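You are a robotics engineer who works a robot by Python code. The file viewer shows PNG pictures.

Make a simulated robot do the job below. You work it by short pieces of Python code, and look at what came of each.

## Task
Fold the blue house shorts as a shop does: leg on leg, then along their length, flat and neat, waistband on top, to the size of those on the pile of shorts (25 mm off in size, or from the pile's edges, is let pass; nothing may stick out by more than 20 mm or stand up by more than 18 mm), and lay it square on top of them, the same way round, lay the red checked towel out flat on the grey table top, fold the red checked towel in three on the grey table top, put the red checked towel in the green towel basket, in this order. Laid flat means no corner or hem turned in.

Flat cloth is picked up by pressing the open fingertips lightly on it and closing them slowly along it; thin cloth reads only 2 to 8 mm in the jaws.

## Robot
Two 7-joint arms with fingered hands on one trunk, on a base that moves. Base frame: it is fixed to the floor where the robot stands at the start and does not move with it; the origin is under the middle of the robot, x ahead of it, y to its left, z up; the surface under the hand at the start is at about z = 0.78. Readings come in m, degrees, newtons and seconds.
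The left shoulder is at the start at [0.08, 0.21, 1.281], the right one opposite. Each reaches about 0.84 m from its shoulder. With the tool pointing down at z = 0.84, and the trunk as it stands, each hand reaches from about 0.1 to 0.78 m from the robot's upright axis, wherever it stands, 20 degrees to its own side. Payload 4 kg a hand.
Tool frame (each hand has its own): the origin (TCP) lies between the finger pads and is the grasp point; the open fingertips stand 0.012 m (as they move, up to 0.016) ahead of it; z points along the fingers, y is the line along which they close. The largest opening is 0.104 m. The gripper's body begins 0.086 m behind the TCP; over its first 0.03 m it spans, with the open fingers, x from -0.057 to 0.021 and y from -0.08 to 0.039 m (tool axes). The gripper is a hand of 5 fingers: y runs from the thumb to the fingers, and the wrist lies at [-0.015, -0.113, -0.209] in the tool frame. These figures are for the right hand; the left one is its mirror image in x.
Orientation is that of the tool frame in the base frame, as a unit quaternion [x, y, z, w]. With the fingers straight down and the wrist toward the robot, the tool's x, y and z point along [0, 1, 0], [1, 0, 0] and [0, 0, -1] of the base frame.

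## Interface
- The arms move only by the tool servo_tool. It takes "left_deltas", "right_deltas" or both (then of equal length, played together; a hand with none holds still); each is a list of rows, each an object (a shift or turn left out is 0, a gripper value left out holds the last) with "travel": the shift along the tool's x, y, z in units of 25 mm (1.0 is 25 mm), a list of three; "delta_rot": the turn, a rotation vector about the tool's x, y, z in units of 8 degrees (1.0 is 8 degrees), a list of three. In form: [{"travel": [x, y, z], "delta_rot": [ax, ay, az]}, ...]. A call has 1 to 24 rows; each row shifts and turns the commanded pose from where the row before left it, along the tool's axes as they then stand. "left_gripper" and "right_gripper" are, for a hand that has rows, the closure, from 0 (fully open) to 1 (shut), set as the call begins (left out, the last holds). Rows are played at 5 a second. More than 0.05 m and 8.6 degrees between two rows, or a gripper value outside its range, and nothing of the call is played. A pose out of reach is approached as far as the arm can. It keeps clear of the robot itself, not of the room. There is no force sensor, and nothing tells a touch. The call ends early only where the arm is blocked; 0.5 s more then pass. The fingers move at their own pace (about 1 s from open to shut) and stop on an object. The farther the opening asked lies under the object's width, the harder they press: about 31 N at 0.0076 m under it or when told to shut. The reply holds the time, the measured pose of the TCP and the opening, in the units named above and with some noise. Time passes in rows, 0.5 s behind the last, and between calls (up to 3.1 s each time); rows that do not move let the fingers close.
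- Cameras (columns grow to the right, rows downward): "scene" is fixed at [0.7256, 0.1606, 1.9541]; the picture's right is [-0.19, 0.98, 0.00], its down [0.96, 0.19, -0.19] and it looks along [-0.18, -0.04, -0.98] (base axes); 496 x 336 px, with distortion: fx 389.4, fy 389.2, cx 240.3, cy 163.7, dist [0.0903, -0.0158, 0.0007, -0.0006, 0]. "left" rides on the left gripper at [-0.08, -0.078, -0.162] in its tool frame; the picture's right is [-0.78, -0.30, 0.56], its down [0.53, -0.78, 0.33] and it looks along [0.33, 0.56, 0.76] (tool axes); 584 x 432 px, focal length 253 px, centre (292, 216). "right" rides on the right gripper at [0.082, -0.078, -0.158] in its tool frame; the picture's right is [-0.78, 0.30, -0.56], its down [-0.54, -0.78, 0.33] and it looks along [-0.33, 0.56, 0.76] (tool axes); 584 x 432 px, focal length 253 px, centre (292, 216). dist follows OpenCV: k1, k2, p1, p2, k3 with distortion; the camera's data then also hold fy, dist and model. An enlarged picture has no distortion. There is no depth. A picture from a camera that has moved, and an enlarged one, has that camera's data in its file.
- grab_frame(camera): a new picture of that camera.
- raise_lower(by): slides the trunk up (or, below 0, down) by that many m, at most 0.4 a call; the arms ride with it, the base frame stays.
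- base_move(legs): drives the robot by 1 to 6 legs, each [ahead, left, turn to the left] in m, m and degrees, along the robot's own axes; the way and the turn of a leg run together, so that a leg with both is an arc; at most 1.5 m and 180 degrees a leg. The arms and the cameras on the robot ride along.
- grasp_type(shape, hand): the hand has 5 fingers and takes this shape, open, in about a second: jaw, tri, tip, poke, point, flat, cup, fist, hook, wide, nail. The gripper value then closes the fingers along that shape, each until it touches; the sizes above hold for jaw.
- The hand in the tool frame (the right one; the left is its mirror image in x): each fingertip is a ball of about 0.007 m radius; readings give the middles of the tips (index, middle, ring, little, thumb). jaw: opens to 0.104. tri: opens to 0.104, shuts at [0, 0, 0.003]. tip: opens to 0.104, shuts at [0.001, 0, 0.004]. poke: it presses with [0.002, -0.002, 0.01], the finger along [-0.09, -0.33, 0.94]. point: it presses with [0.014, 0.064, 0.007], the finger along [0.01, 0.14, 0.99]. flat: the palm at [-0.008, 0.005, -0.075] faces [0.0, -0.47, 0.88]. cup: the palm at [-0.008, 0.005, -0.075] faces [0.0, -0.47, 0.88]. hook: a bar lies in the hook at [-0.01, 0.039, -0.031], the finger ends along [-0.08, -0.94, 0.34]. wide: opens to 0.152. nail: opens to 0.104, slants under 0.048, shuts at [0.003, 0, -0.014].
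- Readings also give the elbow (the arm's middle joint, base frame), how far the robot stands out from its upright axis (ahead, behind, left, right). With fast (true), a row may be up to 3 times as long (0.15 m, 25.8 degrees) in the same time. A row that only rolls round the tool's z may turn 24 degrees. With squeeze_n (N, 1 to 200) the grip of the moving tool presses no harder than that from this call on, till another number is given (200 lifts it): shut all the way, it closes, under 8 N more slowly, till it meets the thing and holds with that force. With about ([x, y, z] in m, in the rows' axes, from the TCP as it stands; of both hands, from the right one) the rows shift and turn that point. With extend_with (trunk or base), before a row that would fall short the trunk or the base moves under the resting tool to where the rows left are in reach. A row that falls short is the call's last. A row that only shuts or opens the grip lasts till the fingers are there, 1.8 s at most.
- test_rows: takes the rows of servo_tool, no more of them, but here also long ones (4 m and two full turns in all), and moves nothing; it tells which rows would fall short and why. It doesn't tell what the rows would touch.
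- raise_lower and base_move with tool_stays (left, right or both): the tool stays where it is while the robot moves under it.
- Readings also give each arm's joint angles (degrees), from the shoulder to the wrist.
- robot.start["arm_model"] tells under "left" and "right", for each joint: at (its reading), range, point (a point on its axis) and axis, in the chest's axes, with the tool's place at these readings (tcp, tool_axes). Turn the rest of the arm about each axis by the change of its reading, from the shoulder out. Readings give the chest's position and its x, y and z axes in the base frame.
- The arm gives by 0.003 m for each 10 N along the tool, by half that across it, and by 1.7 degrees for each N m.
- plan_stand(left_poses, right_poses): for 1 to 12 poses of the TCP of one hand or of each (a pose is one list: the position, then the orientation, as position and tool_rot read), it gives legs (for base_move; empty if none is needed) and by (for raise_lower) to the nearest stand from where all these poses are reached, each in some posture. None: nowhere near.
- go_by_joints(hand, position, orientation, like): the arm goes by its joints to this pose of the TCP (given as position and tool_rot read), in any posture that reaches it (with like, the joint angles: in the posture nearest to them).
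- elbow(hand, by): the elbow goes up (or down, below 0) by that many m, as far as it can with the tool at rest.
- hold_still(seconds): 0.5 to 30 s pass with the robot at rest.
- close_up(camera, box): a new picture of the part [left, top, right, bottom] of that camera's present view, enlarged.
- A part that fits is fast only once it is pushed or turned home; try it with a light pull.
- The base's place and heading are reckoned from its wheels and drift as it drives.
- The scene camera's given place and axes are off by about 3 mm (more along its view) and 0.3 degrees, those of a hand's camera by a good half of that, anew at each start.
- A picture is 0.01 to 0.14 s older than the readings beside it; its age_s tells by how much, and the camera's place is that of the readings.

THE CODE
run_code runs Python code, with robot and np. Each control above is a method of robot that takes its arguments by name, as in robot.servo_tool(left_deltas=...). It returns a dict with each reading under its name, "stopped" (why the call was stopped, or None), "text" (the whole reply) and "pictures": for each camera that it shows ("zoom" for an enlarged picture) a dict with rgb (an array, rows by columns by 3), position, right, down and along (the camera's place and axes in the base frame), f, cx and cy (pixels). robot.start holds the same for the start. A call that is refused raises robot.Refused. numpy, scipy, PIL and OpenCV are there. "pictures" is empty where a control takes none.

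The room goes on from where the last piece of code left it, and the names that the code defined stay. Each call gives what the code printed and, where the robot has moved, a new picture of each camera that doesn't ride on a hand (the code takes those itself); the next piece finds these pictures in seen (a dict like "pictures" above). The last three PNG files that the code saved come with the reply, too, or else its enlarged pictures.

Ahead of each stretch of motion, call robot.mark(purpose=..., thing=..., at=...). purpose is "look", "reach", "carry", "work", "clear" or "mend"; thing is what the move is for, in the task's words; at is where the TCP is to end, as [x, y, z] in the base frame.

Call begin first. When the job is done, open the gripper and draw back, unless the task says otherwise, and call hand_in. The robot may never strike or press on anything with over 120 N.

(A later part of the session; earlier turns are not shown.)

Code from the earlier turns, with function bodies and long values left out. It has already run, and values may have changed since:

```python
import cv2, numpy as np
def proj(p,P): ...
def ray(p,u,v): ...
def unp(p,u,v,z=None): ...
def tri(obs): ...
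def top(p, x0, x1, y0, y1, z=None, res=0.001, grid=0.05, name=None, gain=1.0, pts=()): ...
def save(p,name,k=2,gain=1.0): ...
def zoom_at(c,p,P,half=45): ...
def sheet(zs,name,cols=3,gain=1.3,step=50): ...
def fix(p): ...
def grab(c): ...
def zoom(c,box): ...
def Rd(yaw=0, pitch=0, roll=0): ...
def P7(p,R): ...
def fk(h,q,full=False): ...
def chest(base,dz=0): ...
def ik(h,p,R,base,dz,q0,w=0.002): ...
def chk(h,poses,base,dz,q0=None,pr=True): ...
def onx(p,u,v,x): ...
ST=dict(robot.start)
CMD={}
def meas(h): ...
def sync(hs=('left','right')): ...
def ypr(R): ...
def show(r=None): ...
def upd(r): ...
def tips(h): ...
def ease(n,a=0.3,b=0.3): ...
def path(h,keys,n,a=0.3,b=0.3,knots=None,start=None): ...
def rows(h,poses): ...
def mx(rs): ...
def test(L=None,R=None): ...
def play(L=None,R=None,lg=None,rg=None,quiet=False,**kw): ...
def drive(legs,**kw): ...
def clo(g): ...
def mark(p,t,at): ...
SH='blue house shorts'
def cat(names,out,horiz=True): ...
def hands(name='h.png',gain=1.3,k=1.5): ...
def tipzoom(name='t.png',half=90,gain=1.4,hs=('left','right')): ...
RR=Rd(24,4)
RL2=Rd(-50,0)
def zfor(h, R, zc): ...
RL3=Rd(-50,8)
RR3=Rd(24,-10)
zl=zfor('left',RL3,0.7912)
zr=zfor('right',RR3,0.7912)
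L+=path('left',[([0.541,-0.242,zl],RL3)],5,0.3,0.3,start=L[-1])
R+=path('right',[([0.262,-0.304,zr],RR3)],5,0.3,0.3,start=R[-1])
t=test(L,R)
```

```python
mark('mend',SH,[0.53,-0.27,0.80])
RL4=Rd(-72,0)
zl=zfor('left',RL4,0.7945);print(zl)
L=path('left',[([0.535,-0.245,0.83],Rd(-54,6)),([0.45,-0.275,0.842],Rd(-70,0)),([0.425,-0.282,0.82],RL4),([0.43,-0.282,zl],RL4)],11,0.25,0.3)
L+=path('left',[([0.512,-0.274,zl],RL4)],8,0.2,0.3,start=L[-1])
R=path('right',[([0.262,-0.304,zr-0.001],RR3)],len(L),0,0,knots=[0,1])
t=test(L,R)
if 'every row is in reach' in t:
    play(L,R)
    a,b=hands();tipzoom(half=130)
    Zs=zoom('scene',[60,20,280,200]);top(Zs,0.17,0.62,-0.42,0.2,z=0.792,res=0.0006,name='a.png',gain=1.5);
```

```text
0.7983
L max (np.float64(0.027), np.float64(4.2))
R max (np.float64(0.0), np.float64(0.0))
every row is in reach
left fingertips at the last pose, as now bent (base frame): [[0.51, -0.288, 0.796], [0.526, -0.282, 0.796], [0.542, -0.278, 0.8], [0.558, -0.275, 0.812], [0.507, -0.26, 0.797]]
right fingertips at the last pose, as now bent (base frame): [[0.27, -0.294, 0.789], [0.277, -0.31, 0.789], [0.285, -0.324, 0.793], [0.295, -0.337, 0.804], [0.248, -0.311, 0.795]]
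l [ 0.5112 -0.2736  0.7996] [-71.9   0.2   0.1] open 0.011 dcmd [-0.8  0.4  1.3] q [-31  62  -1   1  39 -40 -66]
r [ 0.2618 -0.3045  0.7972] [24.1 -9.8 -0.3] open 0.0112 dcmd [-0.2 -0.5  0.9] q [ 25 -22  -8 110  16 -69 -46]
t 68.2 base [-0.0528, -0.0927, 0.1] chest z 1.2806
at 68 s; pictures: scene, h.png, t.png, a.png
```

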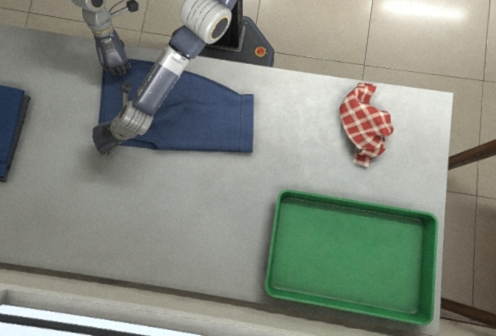

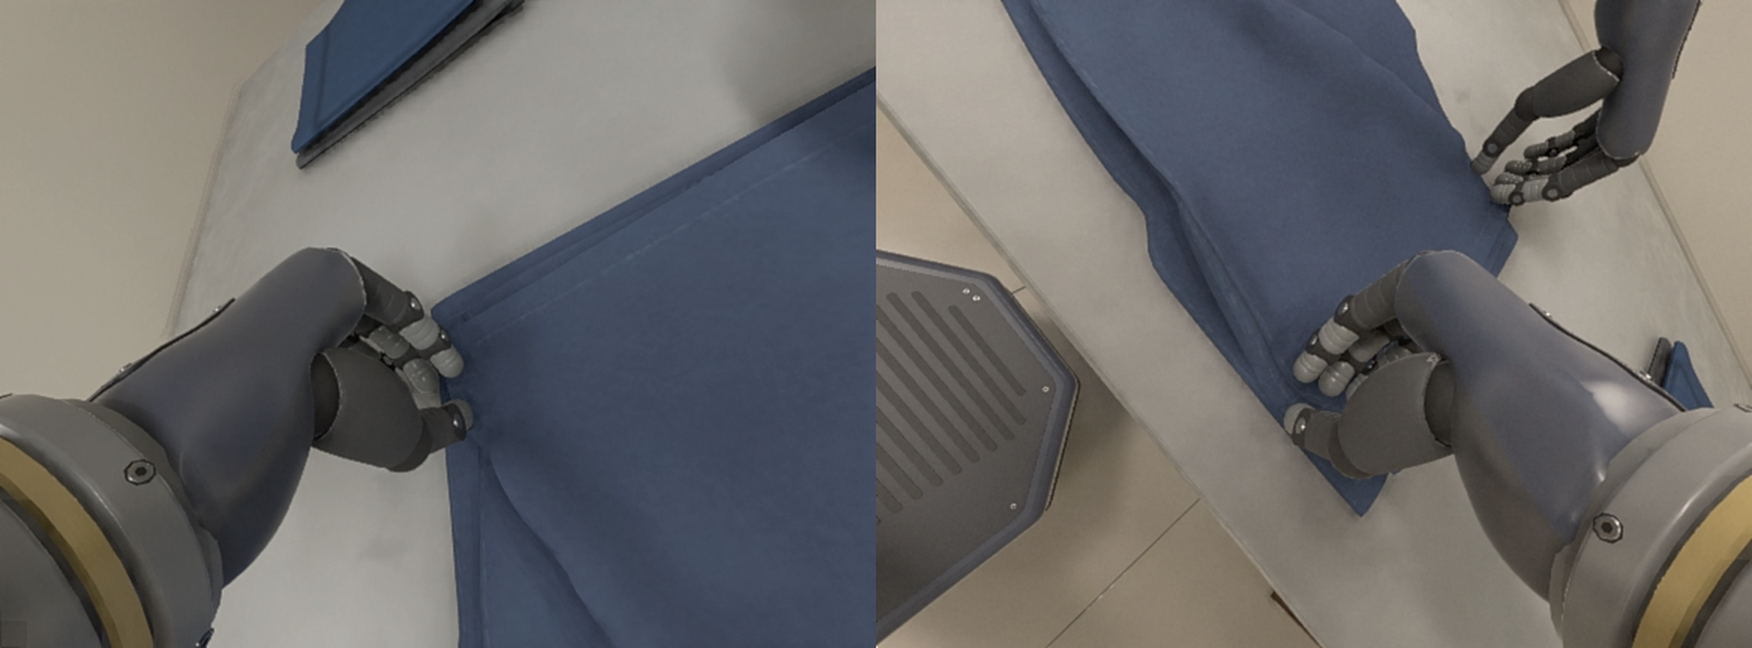

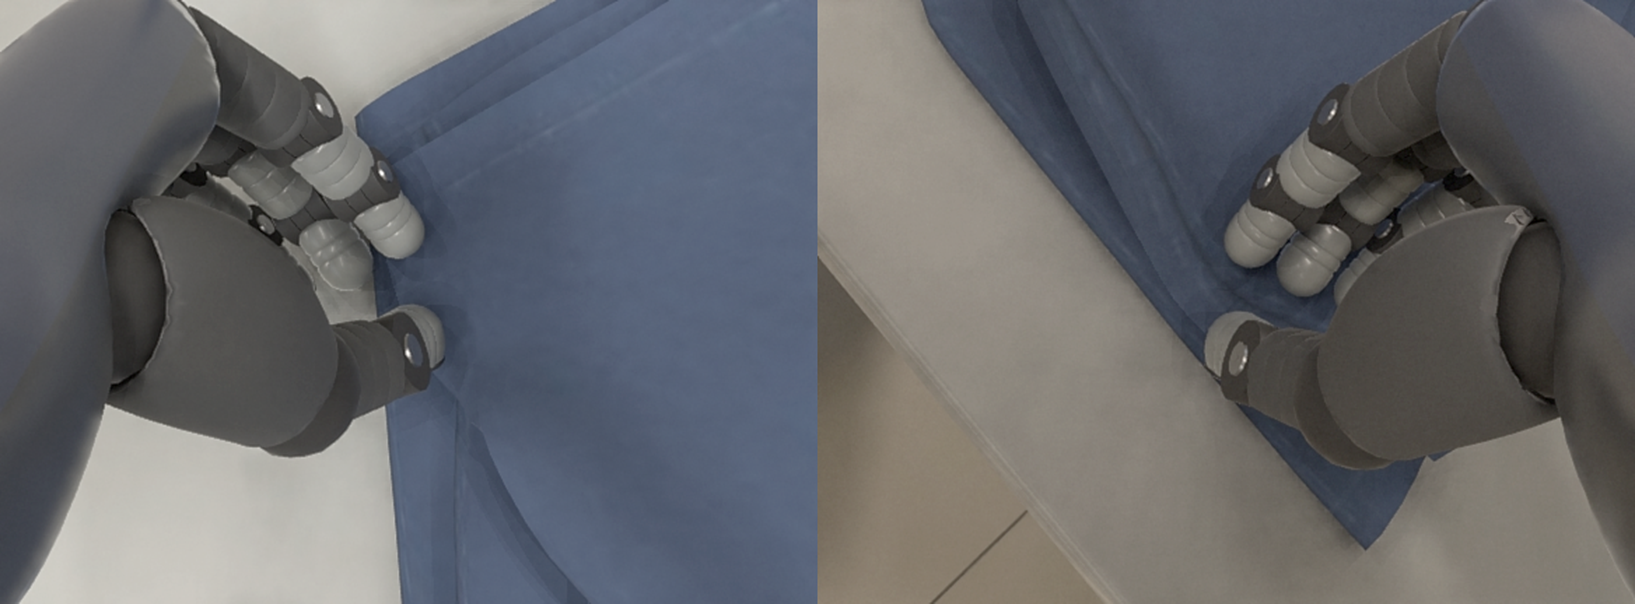

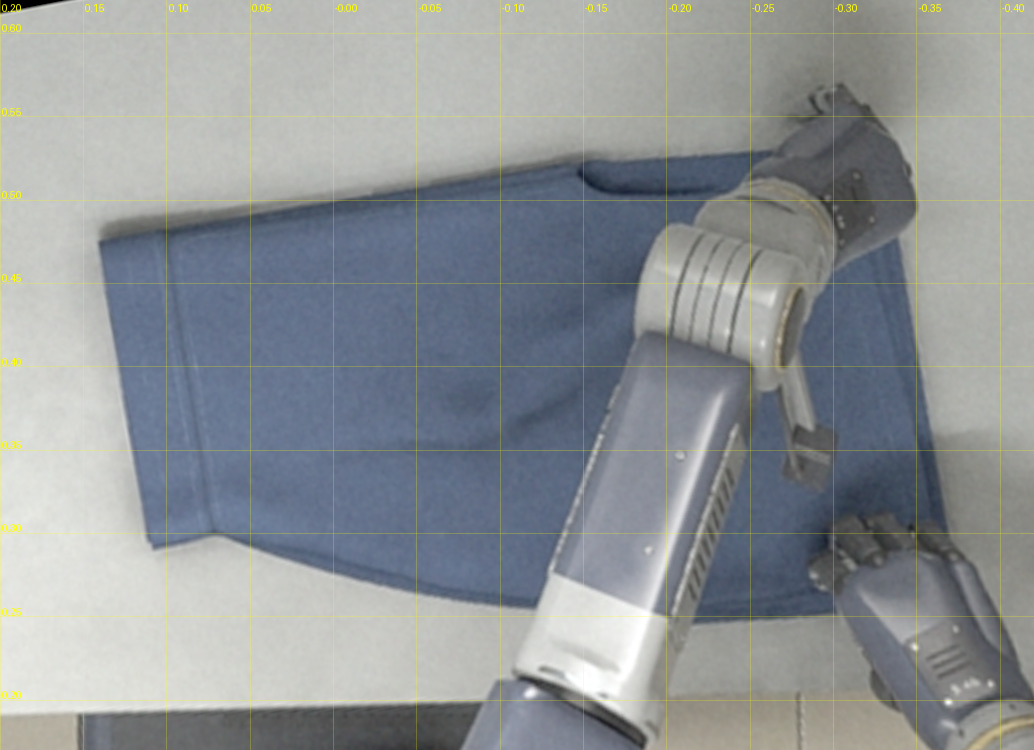

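```python
Wf=np.array([0.476,0.140]);u=np.array([0.155,-0.988]);v=np.array([0.988,0.155]);A0=8.9
def W(s,t,z): return np.r_[Wf+s*u-t*v,z]
fold2L=[(W(0.025,0.03,0.797),Rd(A0-90)),(W(0.15,0.03,0.92),Rd(A0-90,10)),(W(0.27,0.03,1.04),Rd(A0-90,0)),(W(0.39,0.03,0.93),Rd(A0-90,-15)),(W(0.50,0.03,0.825),Rd(A0-90,-35))]
fold2R=[(W(0.025,0.168,0.797),Rd(A0+90)),(W(0.15,0.168,0.92),Rd(A0+90,5)),(W(0.27,0.168,1.04),Rd(A0+90,20)),(W(0.39,0.168,0.93),Rd(A0+90,35)),(W(0.50,0.168,0.825),Rd(A0+90,45))]
for base,dz in [((0.08,-0.22,0),0),((0.05,-0.20,-10),0),((0.08,-0.2,-10),0.03)]:
    print(base,dz)
    chk('left',fold2L,base,dz,q0=[30,20,20,90,20,-70,-90]);chk('right',fold2R,base,dz,q0=[0,20,-20,90,20,-70,-70])
pickL=[(W(0.275,0.035,0.81),Rd(A0-90,25)),(W(0.40,0.035,1.10),Rd(A0-90,10))]
pickR=[(W(0.275,0.235,0.81),Rd(A0-90,25)),(W(0.40,0.235,1.10),Rd(A0-90,10))]
for base,dz in [((0.0,-0.05,-40),0),((0.0,0.05,-45),0),((0.02,-0.05,-25),0),((0.08,-0.22,-10),0)]:
    print('pick',base,dz)
    chk('left',pickL,base,dz,q0=[10,10,10,90,10,-60,-40]);chk('right',pickR,base,dz,q0=[-30,10,10,90,0,-60,60])
```

```text
(0.08, -0.22, 0) 0
l [0.45  0.111 0.797] err 0.000 0.0 marg 16 [  72.   23.  -48.   72.   52.  -99. -106.] [0.18 0.09 1.  ]
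l [ 0.47  -0.013  0.92 ] err 0.000 0.0 marg 23 [ 79.  33. -74.  95.  78. -92. -75.] [0.17 0.15 1.03]
l [ 0.488 -0.131  1.04 ] err 0.000 0.0 marg 40 [ 51.  66. -78. 106.  88. -75. -31.] [0.32 0.21 1.15]
l [ 0.507 -0.25   0.93 ] err 0.000 0.0 marg 46 [ 17.  65. -88.  85.  70. -69. -15.] [0.41 0.09 1.15]
l [ 0.524 -0.359  0.825] err 0.000 0.0 marg 23 [-31.  65. -81.  25.  72. -69. -25.] [ 0.4  -0.13  1.15]
r [0.314 0.089 0.797] err 0.000 0.0 marg 48 [-48.  37. -38.  50.  40. -48. -31.] [ 0.28 -0.31  1.03]
r [ 0.333 -0.034  0.92 ] err 0.000 0.0 marg 41 [-17.  22. -45.  95.  39. -74. -33.] [ 0.26 -0.41  1.  ]
r [ 0.352 -0.153  1.04 ] err 0.000 0.0 marg 28 [ 30.  23. -63. 119.  67. -85. -39.] [ 0.25 -0.5   1.  ]
r [ 0.37  -0.271  0.93 ] err 0.000 0.0 marg 5 [  -3.   -3.   14.   99.   74. -110.  -89.] [ 0.13 -0.43  0.98]
r [ 0.388 -0.38   0.825] err 0.000 0.0 marg 12 [  80.   27.  -85.   57.  104. -103. -120.] [ 0.16 -0.57  1.01]
(0.05, -0.2, -10) 0
l [0.45  0.111 0.797] err 0.000 0.0 marg 13 [  77.   19.  -38.   73.   46. -102. -108.] [0.19 0.07 0.99]
l [ 0.47  -0.013  0.92 ] err 0.000 0.0 marg 18 [ 89.  29. -71.  96.  75. -95. -75.] [0.17 0.13 1.02]
l [ 0.488 -0.131  1.04 ] err 0.000 0.0 marg 39 [ 61.  65. -78. 108.  87. -76. -30.] [0.32 0.21 1.15]
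l [ 0.507 -0.25   0.93 ] err 0.000 0.0 marg 46 [ 27.  64. -87.  86.  69. -69. -14.] [0.42 0.09 1.15]
l [ 0.524 -0.359  0.825] err 0.000 0.0 marg 24 [-21.  65. -81.  26.  72. -70. -23.] [ 0.41 -0.13  1.15]
r [0.314 0.089 0.797] err 0.000 0.0 marg 39 [-54.  42. -36.  41.  49. -49. -44.] [ 0.24 -0.3   1.05]
r [ 0.333 -0.034  0.92 ] err 0.000 0.0 marg 40 [-23.  29. -43.  86.  47. -75. -40.] [ 0.23 -0.4   1.01]
r [ 0.352 -0.153  1.04 ] err 0.000 0.0 marg 32 [ 16.  34. -57. 107.  77. -83. -44.] [ 0.23 -0.51  1.02]
r [ 0.37  -0.271  0.93 ] err 0.000 0.0 marg 29 [ 57.  29. -82.  86. 100. -86. -88.] [ 0.13 -0.56  1.02]
r [ 0.388 -0.38   0.825] err 0.000 0.0 marg 17 [  46.   39.  -84.   40.  123.  -98. -126.] [ 0.18 -0.59  1.05]
(0.08, -0.2, -10) 0.03
l [0.45  0.111 0.797] err 0.000 0.0 marg 12 [  72.   13.  -25.   73.   38. -103. -117.] [0.21 0.04 1.01]
l [ 0.47  -0.013  0.92 ] err 0.000 0.0 marg 7 [  85.   11.  -53.   98.   58. -108.  -87.] [0.19 0.04 1.01]
l [ 0.488 -0.131  1.04 ] err 0.000 0.0 marg 33 [ 65.  52. -78. 113.  76. -82. -31.] [0.31 0.19 1.12]
l [ 0.507 -0.25   0.93 ] err 0.000 0.0 marg 44 [ 29.  55. -87.  90.  60. -71. -13.] [0.42 0.09 1.14]
l [ 0.524 -0.359  0.825] err 0.000 0.0 marg 28 [-21.  60. -79.  30.  66. -68. -19.] [ 0.43 -0.12  1.16]
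r [0.314 0.089 0.797] err 0.000 0.0 marg 38 [-57.  39. -36.  40.  47. -44. -42.] [ 0.25 -0.3   1.07]
r [ 0.333 -0.034  0.92 ] err 0.000 0.0 marg 42 [-29.  21. -37.  88.  41. -73. -43.] [ 0.21 -0.4   1.03]
r [ 0.352 -0.153  1.04 ] err 0.000 0.0 marg 27 [ 16.  20. -54. 111.  68. -88. -50.] [ 0.2  -0.48  1.03]
r [ 0.37  -0.271  0.93 ] err 0.000 0.0 marg 18 [ 67.  13. -78.  87.  85. -97. -93.] [ 0.12 -0.49  1.02]
r [ 0.388 -0.38   0.825] err 0.000 0.0 marg 16 [  50.   36.  -86.   38.  120.  -99. -130.] [ 0.19 -0.58  1.07]
pick (0.0, -0.05, -40) 0
l [ 0.484 -0.137  0.81 ] err 0.000 0.0 marg 39 [ 18.  -1.  20.  82.  64. -76. -94.] [0.17 0.06 0.98]
l [ 0.503 -0.261  1.1  ] err 0.000 0.0 marg 22 [ 34.  44. -31. 102.  52. -93. -18.] [0.39 0.05 1.05]
r [ 0.286 -0.168  0.81 ] err 0.000 0.0 marg 8 [ -89.   29.   15.   46.  -61. -107.  118.] [ 0.01 -0.16  1.01]
r [ 0.306 -0.292  1.1  ] err 0.000 0.0 marg 14 [ -93.   53.   48.   99.  -92. -100.   46.] [ 0.05 -0.07  1.09]
pick (0.0, 0.05, -45) 0
l [ 0.484 -0.137  0.81 ] err 0.000 0.0 marg 53 [ 13.  -0.  13.  81.  63. -62. -85.] [0.19 0.15 0.98]
l [ 0.503 -0.261  1.1  ] err 0.000 0.0 marg 28 [ 26.  49. -31.  93.  45. -87. -13.] [0.41 0.08 1.07]
r [ 0.286 -0.168  0.81 ] err 0.000 0.0 marg 16 [-77.  19.   6.  60. -61. -99. 108.] [-0.03 -0.11  0.99]
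r [ 0.306 -0.292  1.1  ] err 0.000 0.0 marg 24 [-81.  54.  49.  99. -83. -91.  35.] [ 0.09 -0.    1.09]
pick (0.02, -0.05, -25) 0
l [ 0.484 -0.137  0.81 ] err 0.000 0.0 marg 46 [  8.   3.   7.  78.  63. -69. -89.] [0.17 0.11 0.98]
l [ 0.503 -0.261  1.1  ] err 0.000 0.0 marg 28 [ 14.  50. -34.  93.  51. -87. -16.] [0.4  0.08 1.07]
r [ 0.286 -0.168  0.81 ] err 0.000 0.0 marg 1 [ -93.   20.   26.   60.  -61. -114.  120.] [ 0.03 -0.19  0.99]
r [ 0.306 -0.292  1.1  ] err 0.000 0.0 marg 12 [ -95.   51.   56.  114.  -99. -100.   42.] [ 0.07 -0.06  1.08]
pick (0.08, -0.22, -10) 0
l [ 0.484 -0.137  0.81 ] err 0.000 0.0 marg 23 [  18.    1.    9.   80.   61.  -92. -102.] [ 0.18 -0.03  0.98]
l [ 0.503 -0.261  1.1  ] err 0.000 0.0 marg 26 [ 33.  49. -50. 110.  70. -89. -18.] [0.39 0.07 1.07]
r [ 0.286 -0.168  0.81 ] err 0.000 0.0 marg 7 [-100.   57.  100.   25. -118. -108.  147.] [ 0.1  -0.19  1.12]
r [ 0.306 -0.292  1.1  ] err 0.039 5.8 marg 0 [-107.   64.   61.  103. -117. -115.   63.] [ 0.07 -0.18  1.14]
at 68 s; pictures: none, as the robot has not moved
```

```python
mark('reach',SH,[0.314,0.089,0.86])
SHF=np.array([0.133,-0.127,0])
pl=W(0.025,0.03,0.865)-SHF;pr=W(0.025,0.168,0.865)-SHF
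L=path('left',[([0.507,-0.268,0.83],RL4),([0.44,-0.05,0.90],Rd(-76,0)),(pl,Rd(A0-90))],20,0.25,0.25,knots=[0,0.08,0.5,1])
R=path('right',[([0.262,-0.303,0.83],Rd(26,-8)),([0.25,-0.10,0.90],Rd(60,0)),(pr,Rd(A0+90))],20,0.25,0.25,knots=[0,0.08,0.5,1])
t=test(L,R)
if 'every row is in reach' in t:
    play(L,R,lg=clo(0.045),rg=clo(0.045))
    a,b=hands()
    Zs=zoom('scene',[60,20,280,200]);top(Zs,0.17,0.62,-0.42,0.2,z=0.792,res=0.0006,name='a.png',gain=1.5);
```

```text
L max (np.float64(0.046), np.float64(0.7))
R max (np.float64(0.045), np.float64(5.5))
every row is in reach
left fingertips at the last pose, as now bent (base frame): [[0.313, 0.224, 0.861], [0.33, 0.227, 0.861], [0.346, 0.23, 0.865], [0.362, 0.229, 0.877], [0.315, 0.252, 0.862]]
right fingertips at the last pose, as now bent (base frame): [[0.174, 0.227, 0.859], [0.189, 0.23, 0.859], [0.205, 0.234, 0.863], [0.22, 0.238, 0.875], [0.182, 0.202, 0.86]]
l [0.3181 0.2381 0.8651] [-81.1   0.4   0.1] open 0.043 dcmd [0.9 0.4 0.1] q [  54   21  -18   82   43 -115 -104]
r [0.1802 0.2155 0.8627] [98.7 -0.4  0.1] open 0.045 dcmd [-0.7 -0.8 -2.3] q [-41  42 -50  61  42 -56 -19]
t 73.5 base [-0.0528, -0.0927, 0.1] chest z 1.2807
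at 74 s; pictures: scene, h.png, a.png
```

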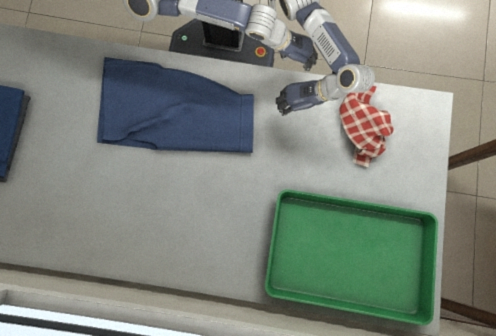

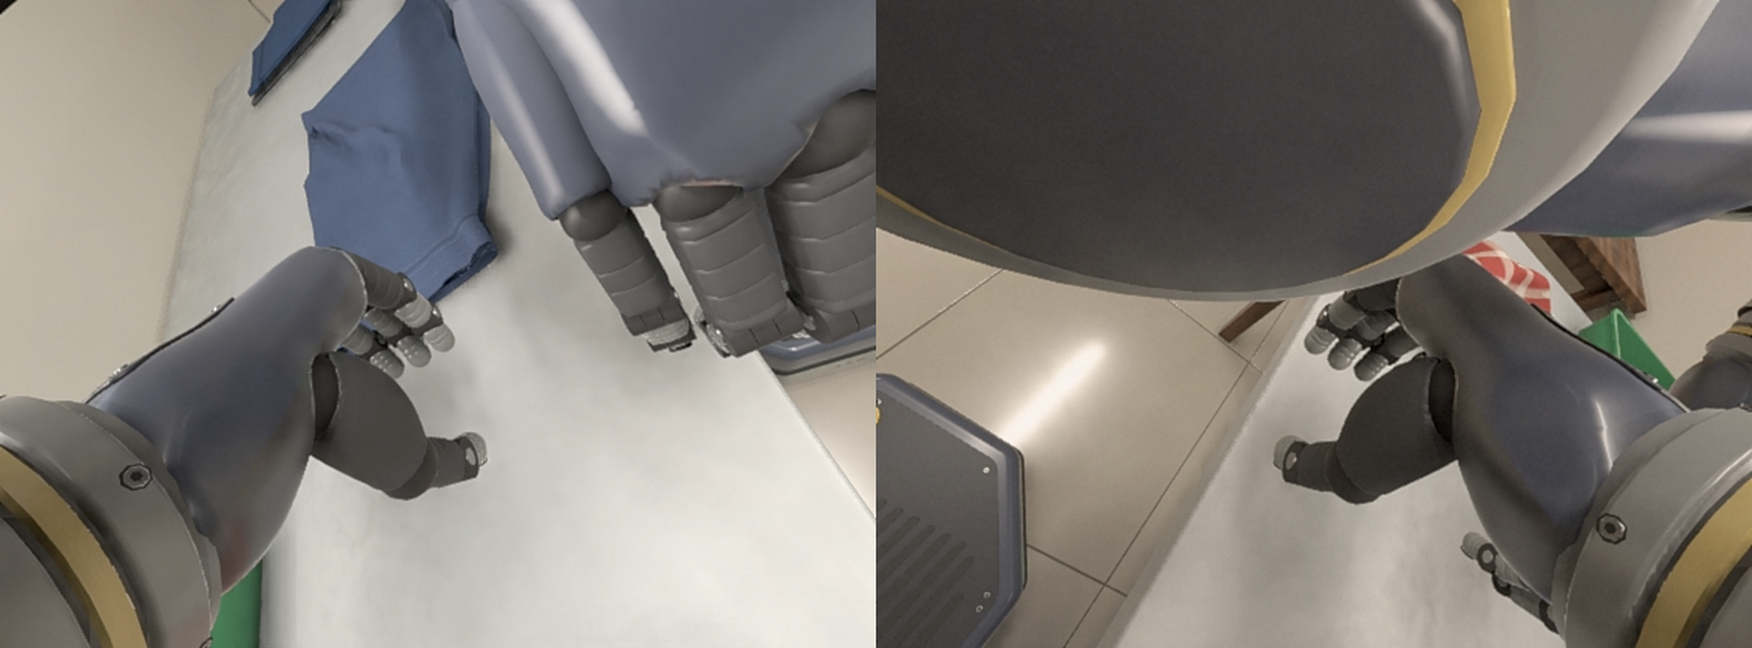

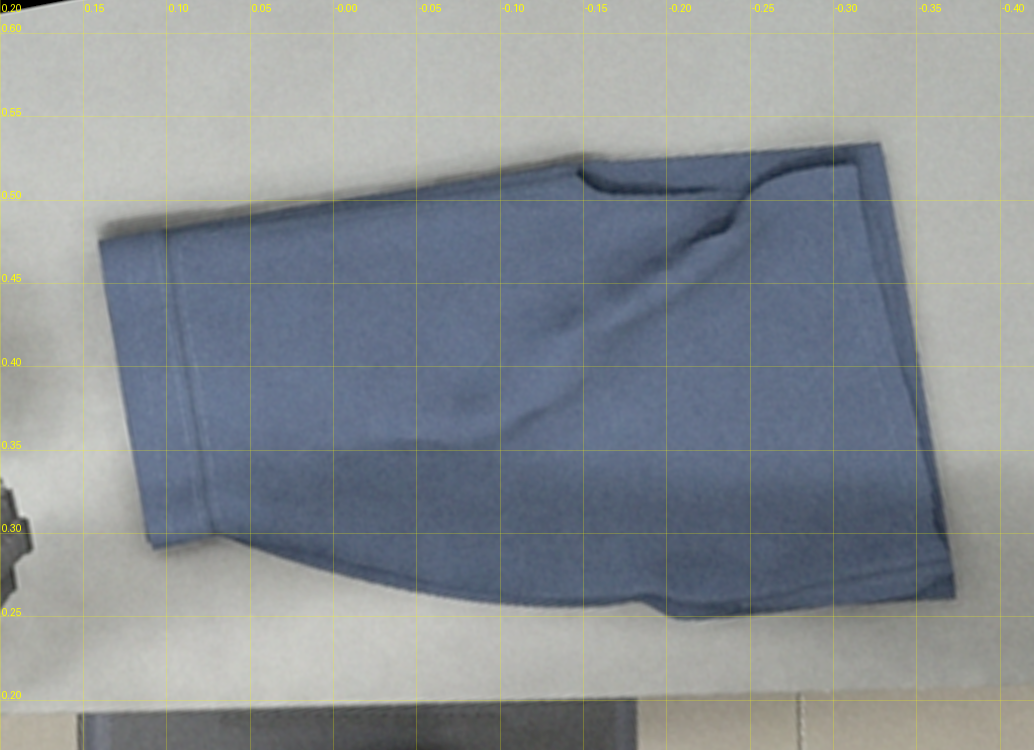

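```python
print(ST['left_elbow'],ST['right_elbow'],b['position'])
def shift(ps,d): return [(np.array(p)-d,R) for p,R in ps]
L=path('left',shift(fold2L,SHF),24,0.1,0.1);R=path('right',shift(fold2R,SHF),24,0.1,0.1)
t=test(L,R)
```

```text
[0.075, 0.187, 0.993] [0.184, -0.193, 1.05] [0.1123 0.1273 1.022 ]
L max (np.float64(0.044), np.float64(4.4))
R max (np.float64(0.044), np.float64(3.1))
every row is in reach
left fingertips at the last pose, as now bent (base frame): [[0.388, -0.254, 0.806], [0.405, -0.251, 0.806], [0.422, -0.251, 0.809], [0.437, -0.257, 0.818], [0.386, -0.205, 0.841]]
right fingertips at the last pose, as now bent (base frame): [[0.244, -0.231, 0.842], [0.261, -0.228, 0.842], [0.277, -0.229, 0.845], [0.294, -0.233, 0.855], [0.257, -0.273, 0.8]]
at 74 s; pictures: scene
```

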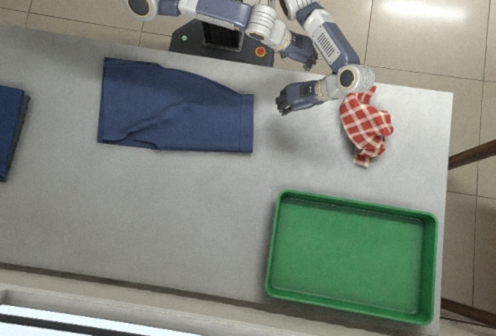

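```python
r=upd(robot.elbow(hand='left',by=0.05));show(r);print(ST['left_elbow'])
if ST['left_elbow'][1]>0.22:
    drive([[0.133,-0.127,0]])
    a,b=hands()
    top(a,0.2,0.6,-0.1,0.25,z=0.792,res=0.0006,name='a1.png',gain=1.5);top(b,0.2,0.6,-0.1,0.25,z=0.792,res=0.0006,name='a2.png',gain=1.5)
    cat(['a1.png','a2.png'],'a.png')
```

```text
l [0.3178 0.2384 0.8649] [-81.1   0.2  -0. ] open 0.043 dcmd [ 0.6  0.7 -0.1] q [ 86  37 -74  83  73 -96 -92]
r [0.1802 0.2159 0.8626] [98.7 -0.4  0.1] open 0.045 dcmd [-0.7 -0.4 -2.4] q [-41  42 -50  61  42 -56 -19]
t 75.2 base [-0.0528, -0.0927, 0.1] chest z 1.2801
[0.021, 0.291, 1.038]
l [0.4548 0.1059 0.8653] [-81.1   0.1  -0.1] open 0.043 dcmd [0. 0. 0.] q [ 87  37 -73  83  73 -96 -92]
r [0.3176 0.0832 0.8634] [98.8  0.1  0.2] open 0.045 dcmd [0. 0. 0.] q [-41  42 -50  61  42 -56 -19]
t 76.6 base [0.0805, -0.2263, 0.2] chest z 1.2801
at 77 s; pictures: scene, h.png, a.png
```

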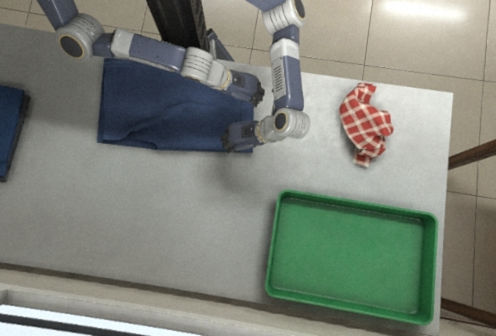

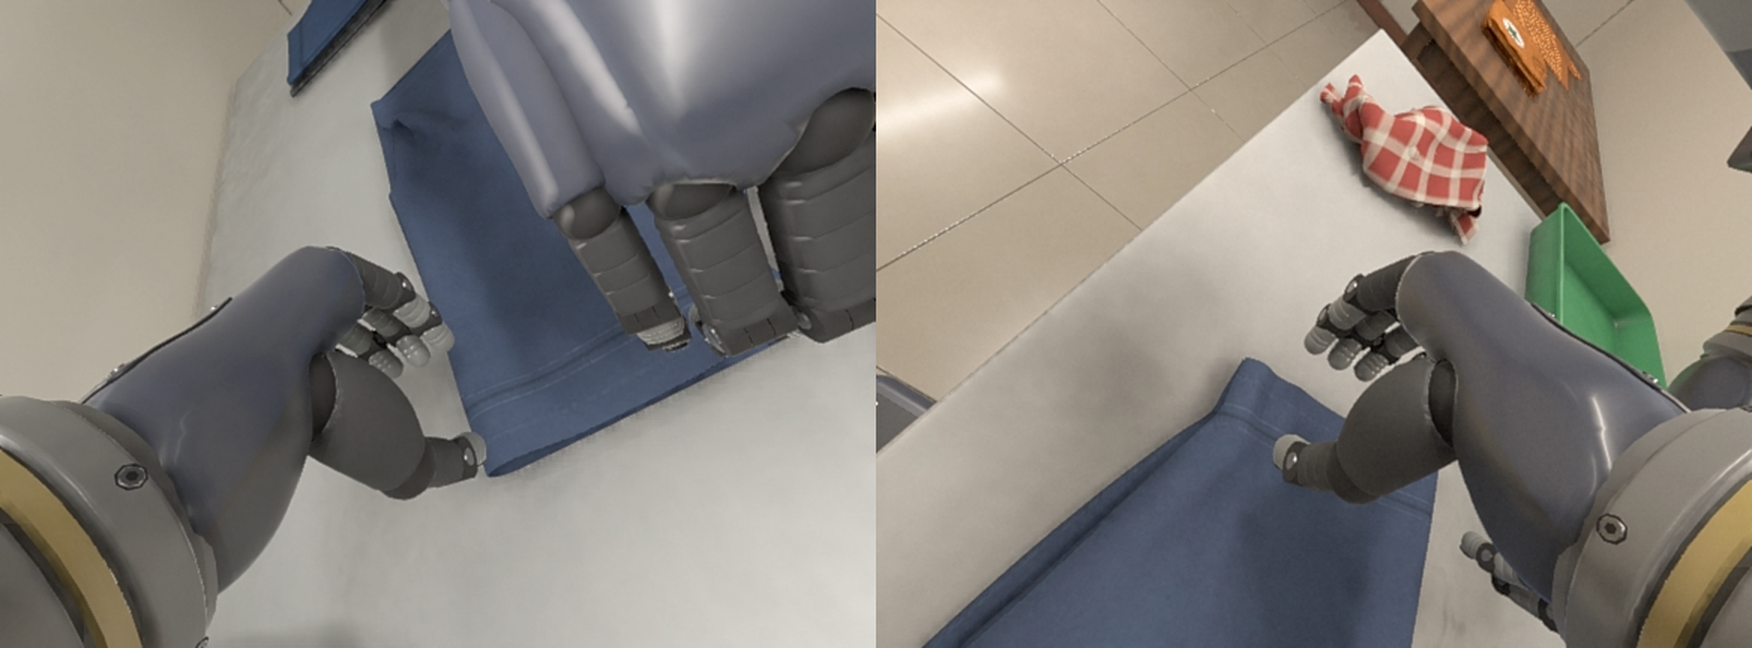

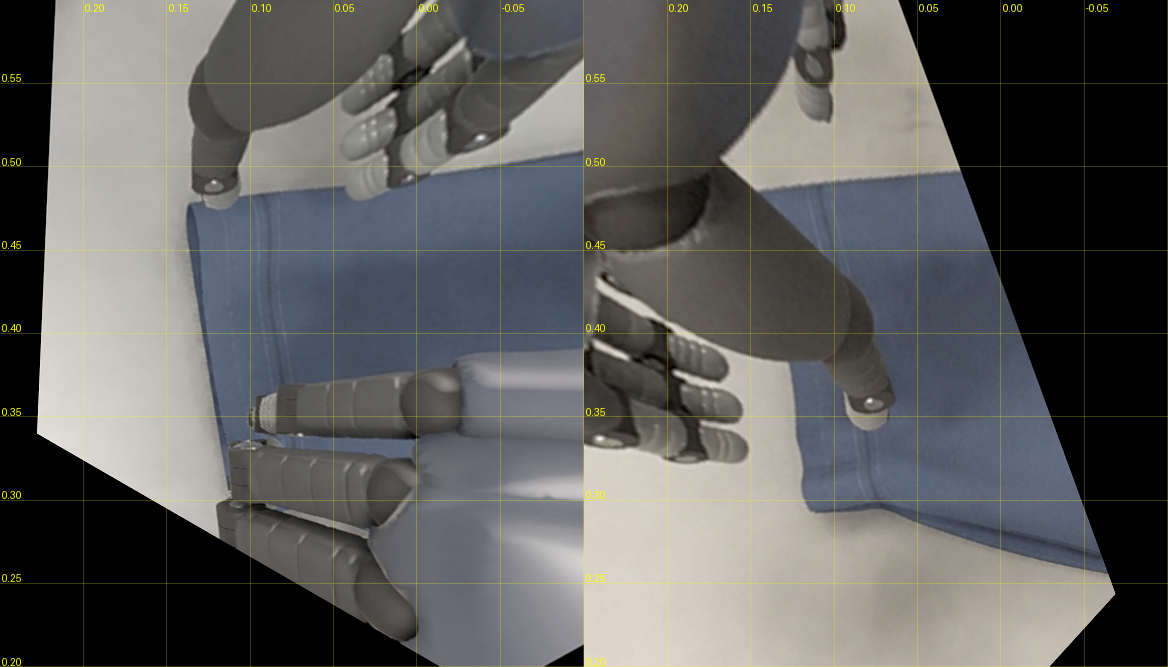

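```python
TW1=zoom('right',[280,30,430,175])
Wf=np.array([0.477,0.138])
RL=Rd(A0-90,3.3);RR=Rd(A0+90,-3.3)
zl=zfor('left',RL,0.788);zr=zfor('right',RR,0.788);print(zl,zr)
mark('reach',SH,W(0.027,0.166,zr))
L=path('left',[(W(0.027,0.032,0.83),RL),(W(0.027,0.032,zl-0.001),RL)],7,0.2,0.5)
R=path('right',[(W(0.027,0.164,0.83),RR),(W(0.027,0.164,zr-0.001),RR)],7,0.2,0.5)
play(L,R)
print(tips('left'));print(tips('right'))
tipzoom();
```

```text
0.7921229411686607 0.7941023555938009
l [0.4475 0.1087 0.7944] [-81.2   3.8   0.6] open 0.0435 dcmd [-2.1  2.3  3.3] q [  86   33  -74   70   72  -90 -105]
r [0.317  0.0888 0.7949] [98.8 -3.2  0. ] open 0.045 dcmd [-2.2  2.9  1.8] q [-47  43 -49  46  45 -47 -25]
t 78.5 base [0.0805, -0.2263, 0.2] chest z 1.2803
[[0.4455 0.0784 0.7924]
 [0.4629 0.0814 0.7925]
 [0.4784 0.0848 0.7971]
 [0.4932 0.0843 0.8085]
 [0.4429 0.1381 0.79  ]]
[[0.3076 0.1157 0.7884]
 [0.323  0.1189 0.7894]
 [0.3386 0.1226 0.7931]
 [0.355  0.1278 0.8051]
 [0.3212 0.0592 0.7934]]
at 78 s; pictures: scene, t.png
```

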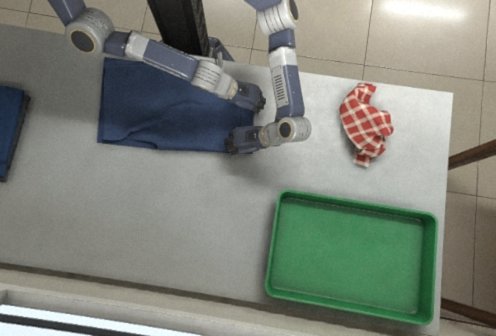

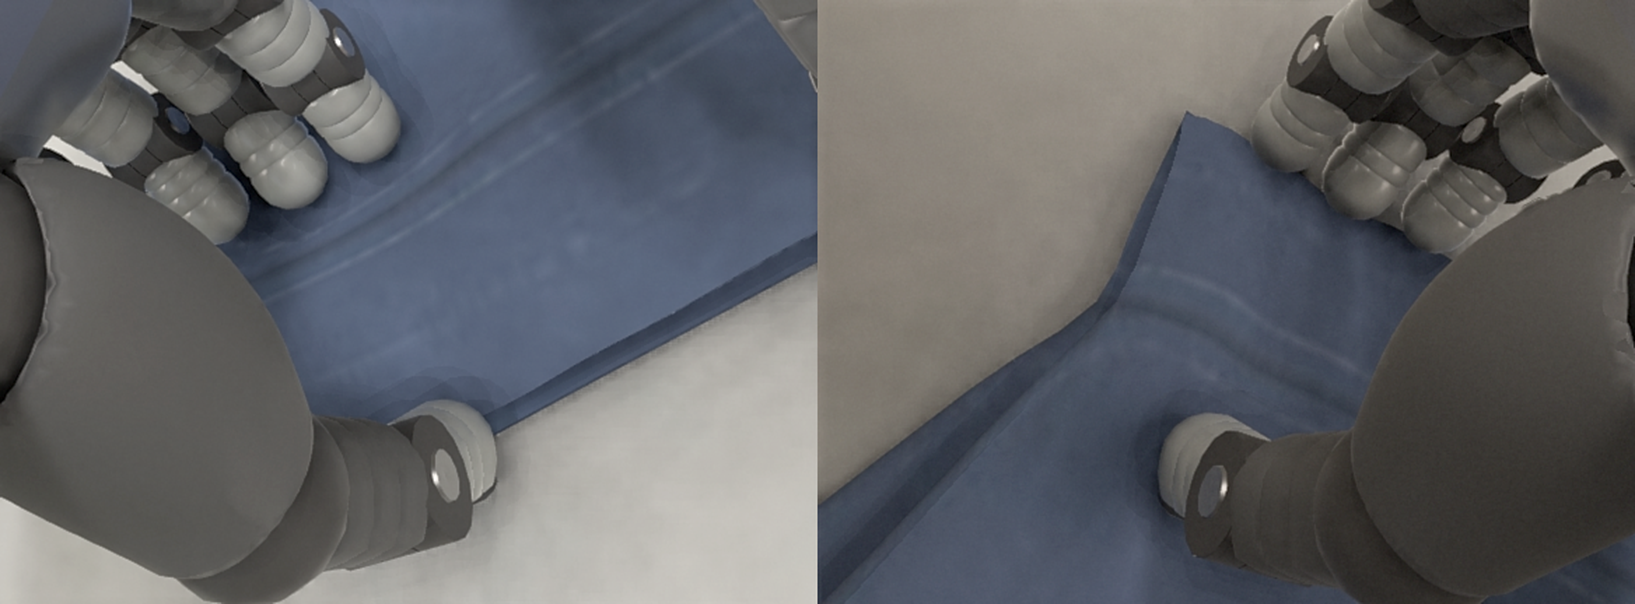

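```python
L=path('left',[(W(0.044,0.032,zl-0.0005),RL)],4,0,0.3);L+=[L[-1]]*2
R=path('right',[(W(0.044,0.164,zr-0.001),RR)],4,0,0.3);R+=[R[-1]]*2
play(L,R,lg=1,rg=1,squeeze_n=7)
for h in('left','right'):print(ST[h+'_fingertips'])
tipzoom();
```

```text
l [0.4506 0.0898 0.7954] [-81.2   3.8   0.4] open 0.0105 dcmd [-1.6  0.2  3.8] q [  86   32  -76   72   71  -89 -102]
r [0.3202 0.0719 0.7956] [98.8 -3.3 -0.1] open 0.0085 dcmd [-1.6  2.8  2.5] q [-43  40 -50  51  44 -49 -25]
t 80.2 base [0.0805, -0.2263, 0.1] chest z 1.2804
[[-0.0059, 0.0088, 0.0056], [0.0109, 0.0096, 0.0039], [0.0267, 0.006, 0.0003], [0.0425, 0.0115, -0.012], [-0.0018, -0.0195, 0.004]]
[[0.0058, 0.0112, 0.0038], [-0.0115, 0.0091, 0.0058], [-0.0277, 0.0072, 0.0011], [-0.0436, 0.0077, -0.0124], [-0.0009, -0.0181, 0.0029]]
at 80 s; pictures: scene, t.png
```

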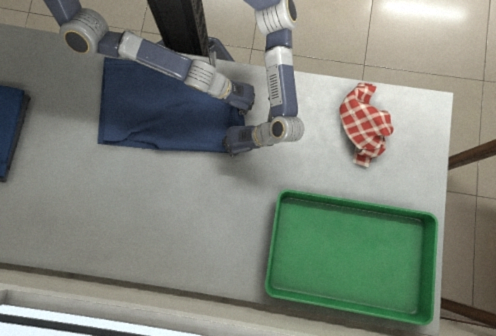

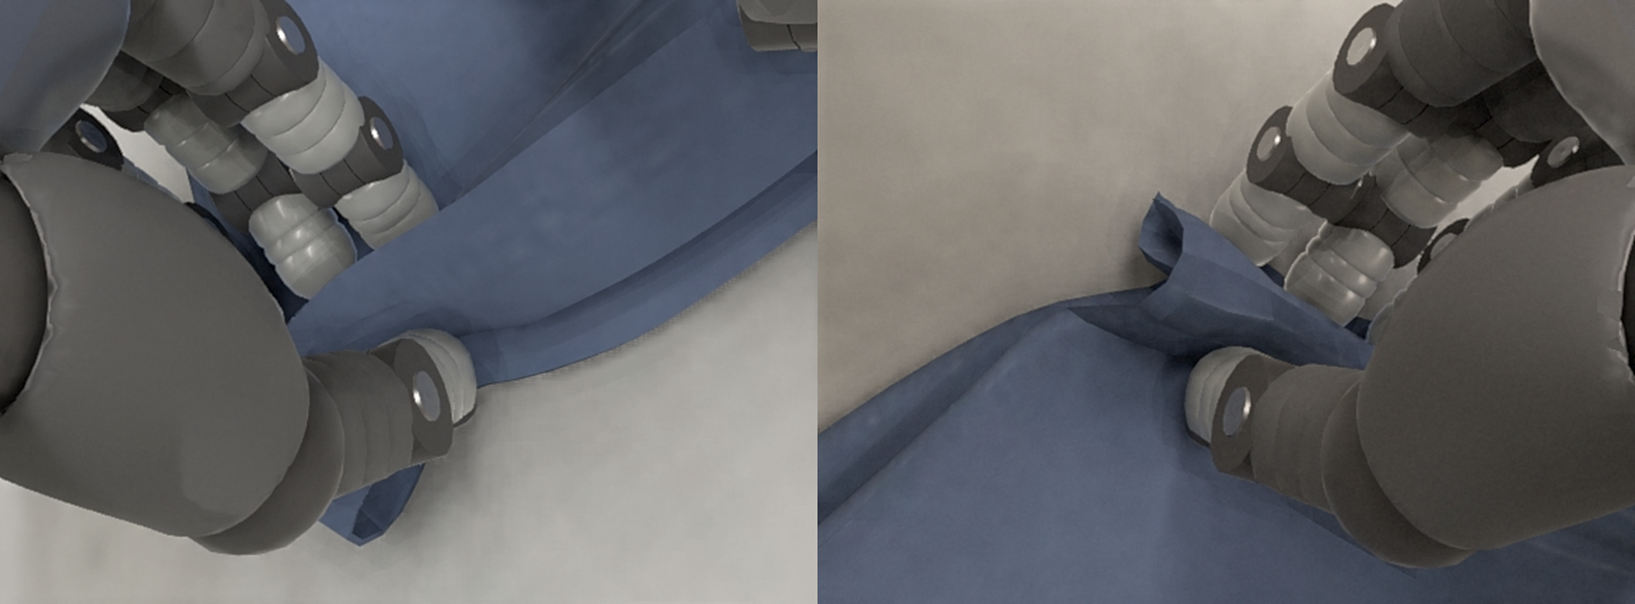

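```python
mark('work',SH,W(0.13,0.164,0.89))
L=path('left',[(W(0.058,0.032,0.82),RL),(W(0.13,0.032,0.89),Rd(A0-90,8))],8,0.4,0.2)
R=path('right',[(W(0.058,0.164,0.82),RR),(W(0.13,0.164,0.89),Rd(A0+90,0))],8,0.4,0.2)
play(L,R,lg=1,rg=1,squeeze_n=20)
hands();tipzoom(half=130)
Zs=zoom('scene',[60,20,280,200]);save(Zs,'a.png',2,1.5)
```

```text
l [0.4632 0.008  0.8905] [-81.3   8.    0.5] open 0.0003 dcmd [-2.3  3.4  0.5] q [ 83  29 -74  92  73 -95 -82]
r [ 0.3327 -0.0132  0.8897] [98.8 -0.3 -0.3] open 0.0 dcmd [-2.4  2.7 -0.3] q [-21  29 -52  86  38 -70 -25]
t 82.6 base [0.0805, -0.2263, 0.2] chest z 1.2803
at 83 s; pictures: scene, h.png, t.png, a.png
```

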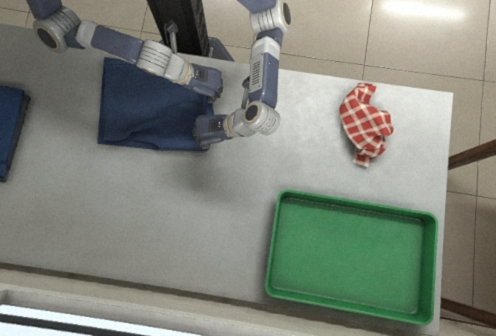

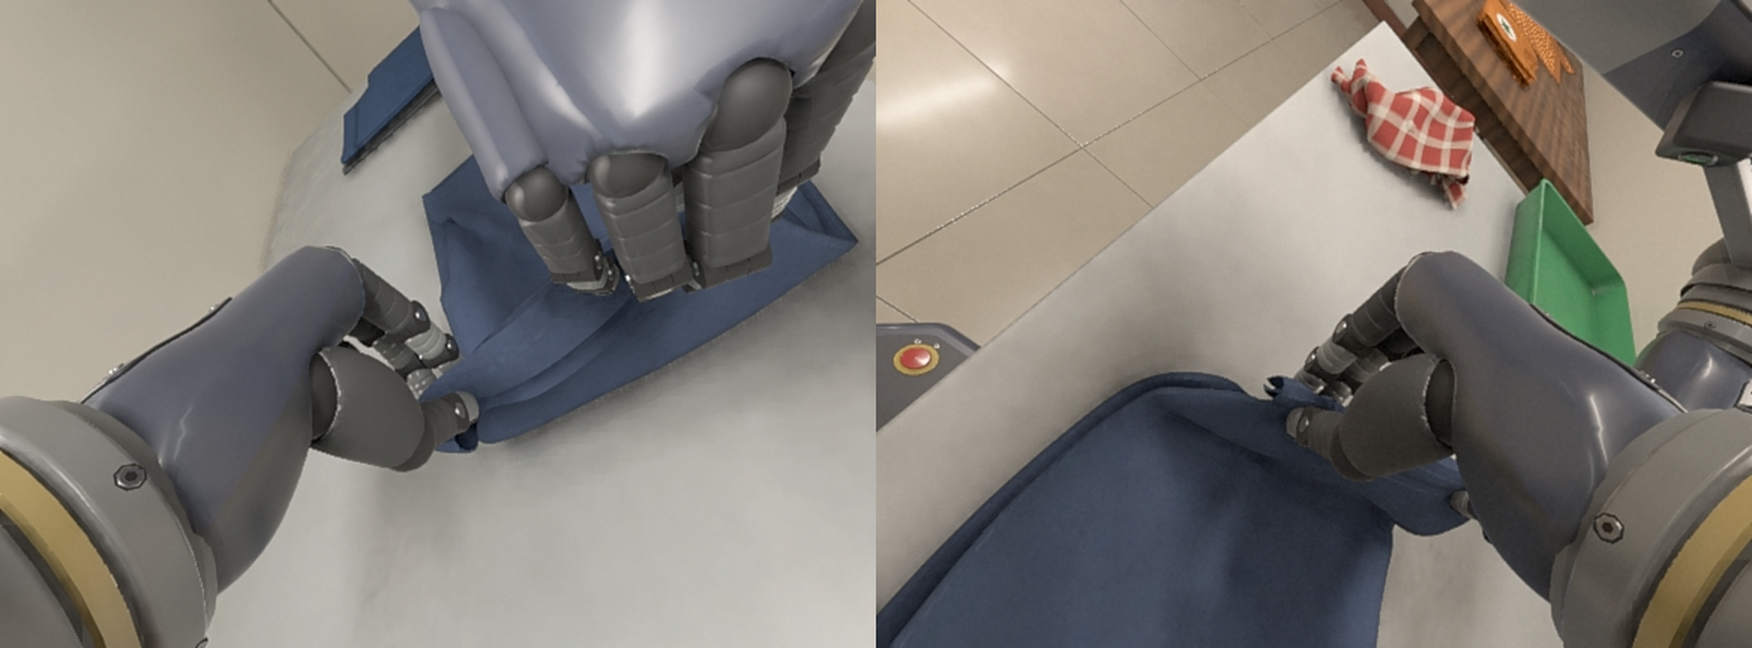

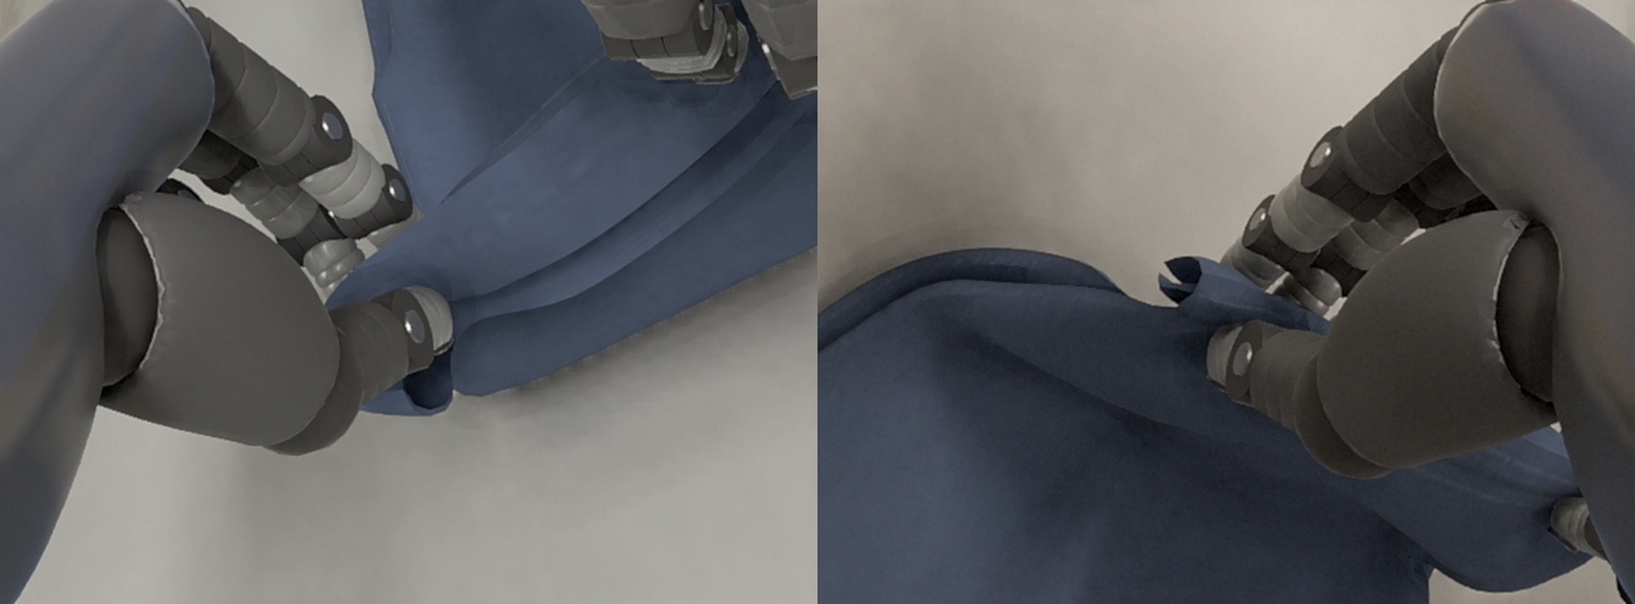

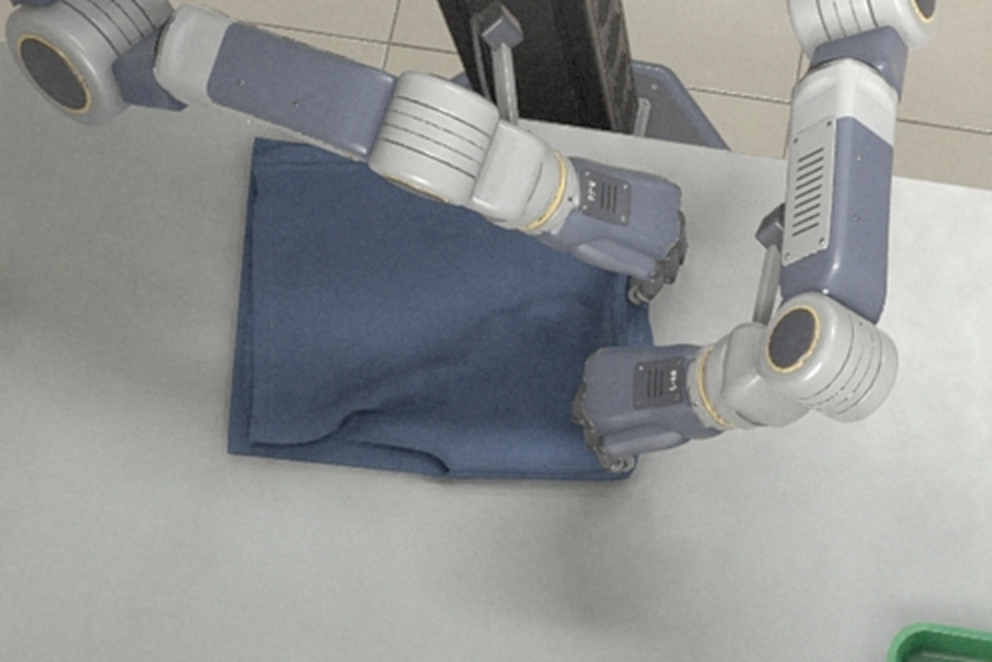

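```python
mark('work',SH,W(0.497,0.164,0.822))
L=path('left',[(W(0.235,0.032,0.995),Rd(A0-90,4)),(W(0.275,0.032,1.02),Rd(A0-90,0)),(W(0.315,0.032,0.993),Rd(A0-90,-6)),(W(0.46,0.032,0.848),Rd(A0-90,-28)),(W(0.494,0.032,0.822),Rd(A0-90,-35))],24,0.15,0.25)
R=path('right',[(W(0.235,0.164,0.995),Rd(A0+90,14)),(W(0.275,0.164,1.02),Rd(A0+90,20)),(W(0.315,0.164,0.993),Rd(A0+90,25)),(W(0.46,0.164,0.848),Rd(A0+90,41)),(W(0.494,0.164,0.822),Rd(A0+90,45))],24,0.15,0.25)
t=test(L,R)
if 'every row is in reach' in t:
    play(L,R)
    hands()
    Zs=zoom('scene',[20,20,240,200]);top(Zs,0.17,0.62,-0.52,0.1,z=0.80,res=0.0006,name='a.png',gain=1.5);
```

```text
L max (np.float64(0.027), np.float64(3.2))
R max (np.float64(0.027), np.float64(3.2))
every row is in reach
left fingertips at the last pose, as now bent (base frame): [[0.512, -0.357, 0.814], [0.531, -0.353, 0.816], [0.547, -0.348, 0.822], [0.563, -0.354, 0.832], [0.514, -0.342, 0.827]]
right fingertips at the last pose, as now bent (base frame): [[0.384, -0.367, 0.823], [0.401, -0.364, 0.822], [0.416, -0.368, 0.823], [0.433, -0.374, 0.833], [0.392, -0.381, 0.81]]
l [ 0.5194 -0.3546  0.8232] [-80.6 -34.9   0.4] open 0.0 dcmd [-2.6  0.4  1.2] q [-27  60 -70  34  58 -74 -21]
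r [ 0.3895 -0.3749  0.823 ] [99.1 44.9 -0.8] open 0.0 dcmd [-2.   0.6  1. ] q [  81   34 -101   60  118  -94 -122]
t 88.7 base [0.0805, -0.2263, 0.2] chest z 1.28
at 89 s; pictures: scene, h.png, a.png
```

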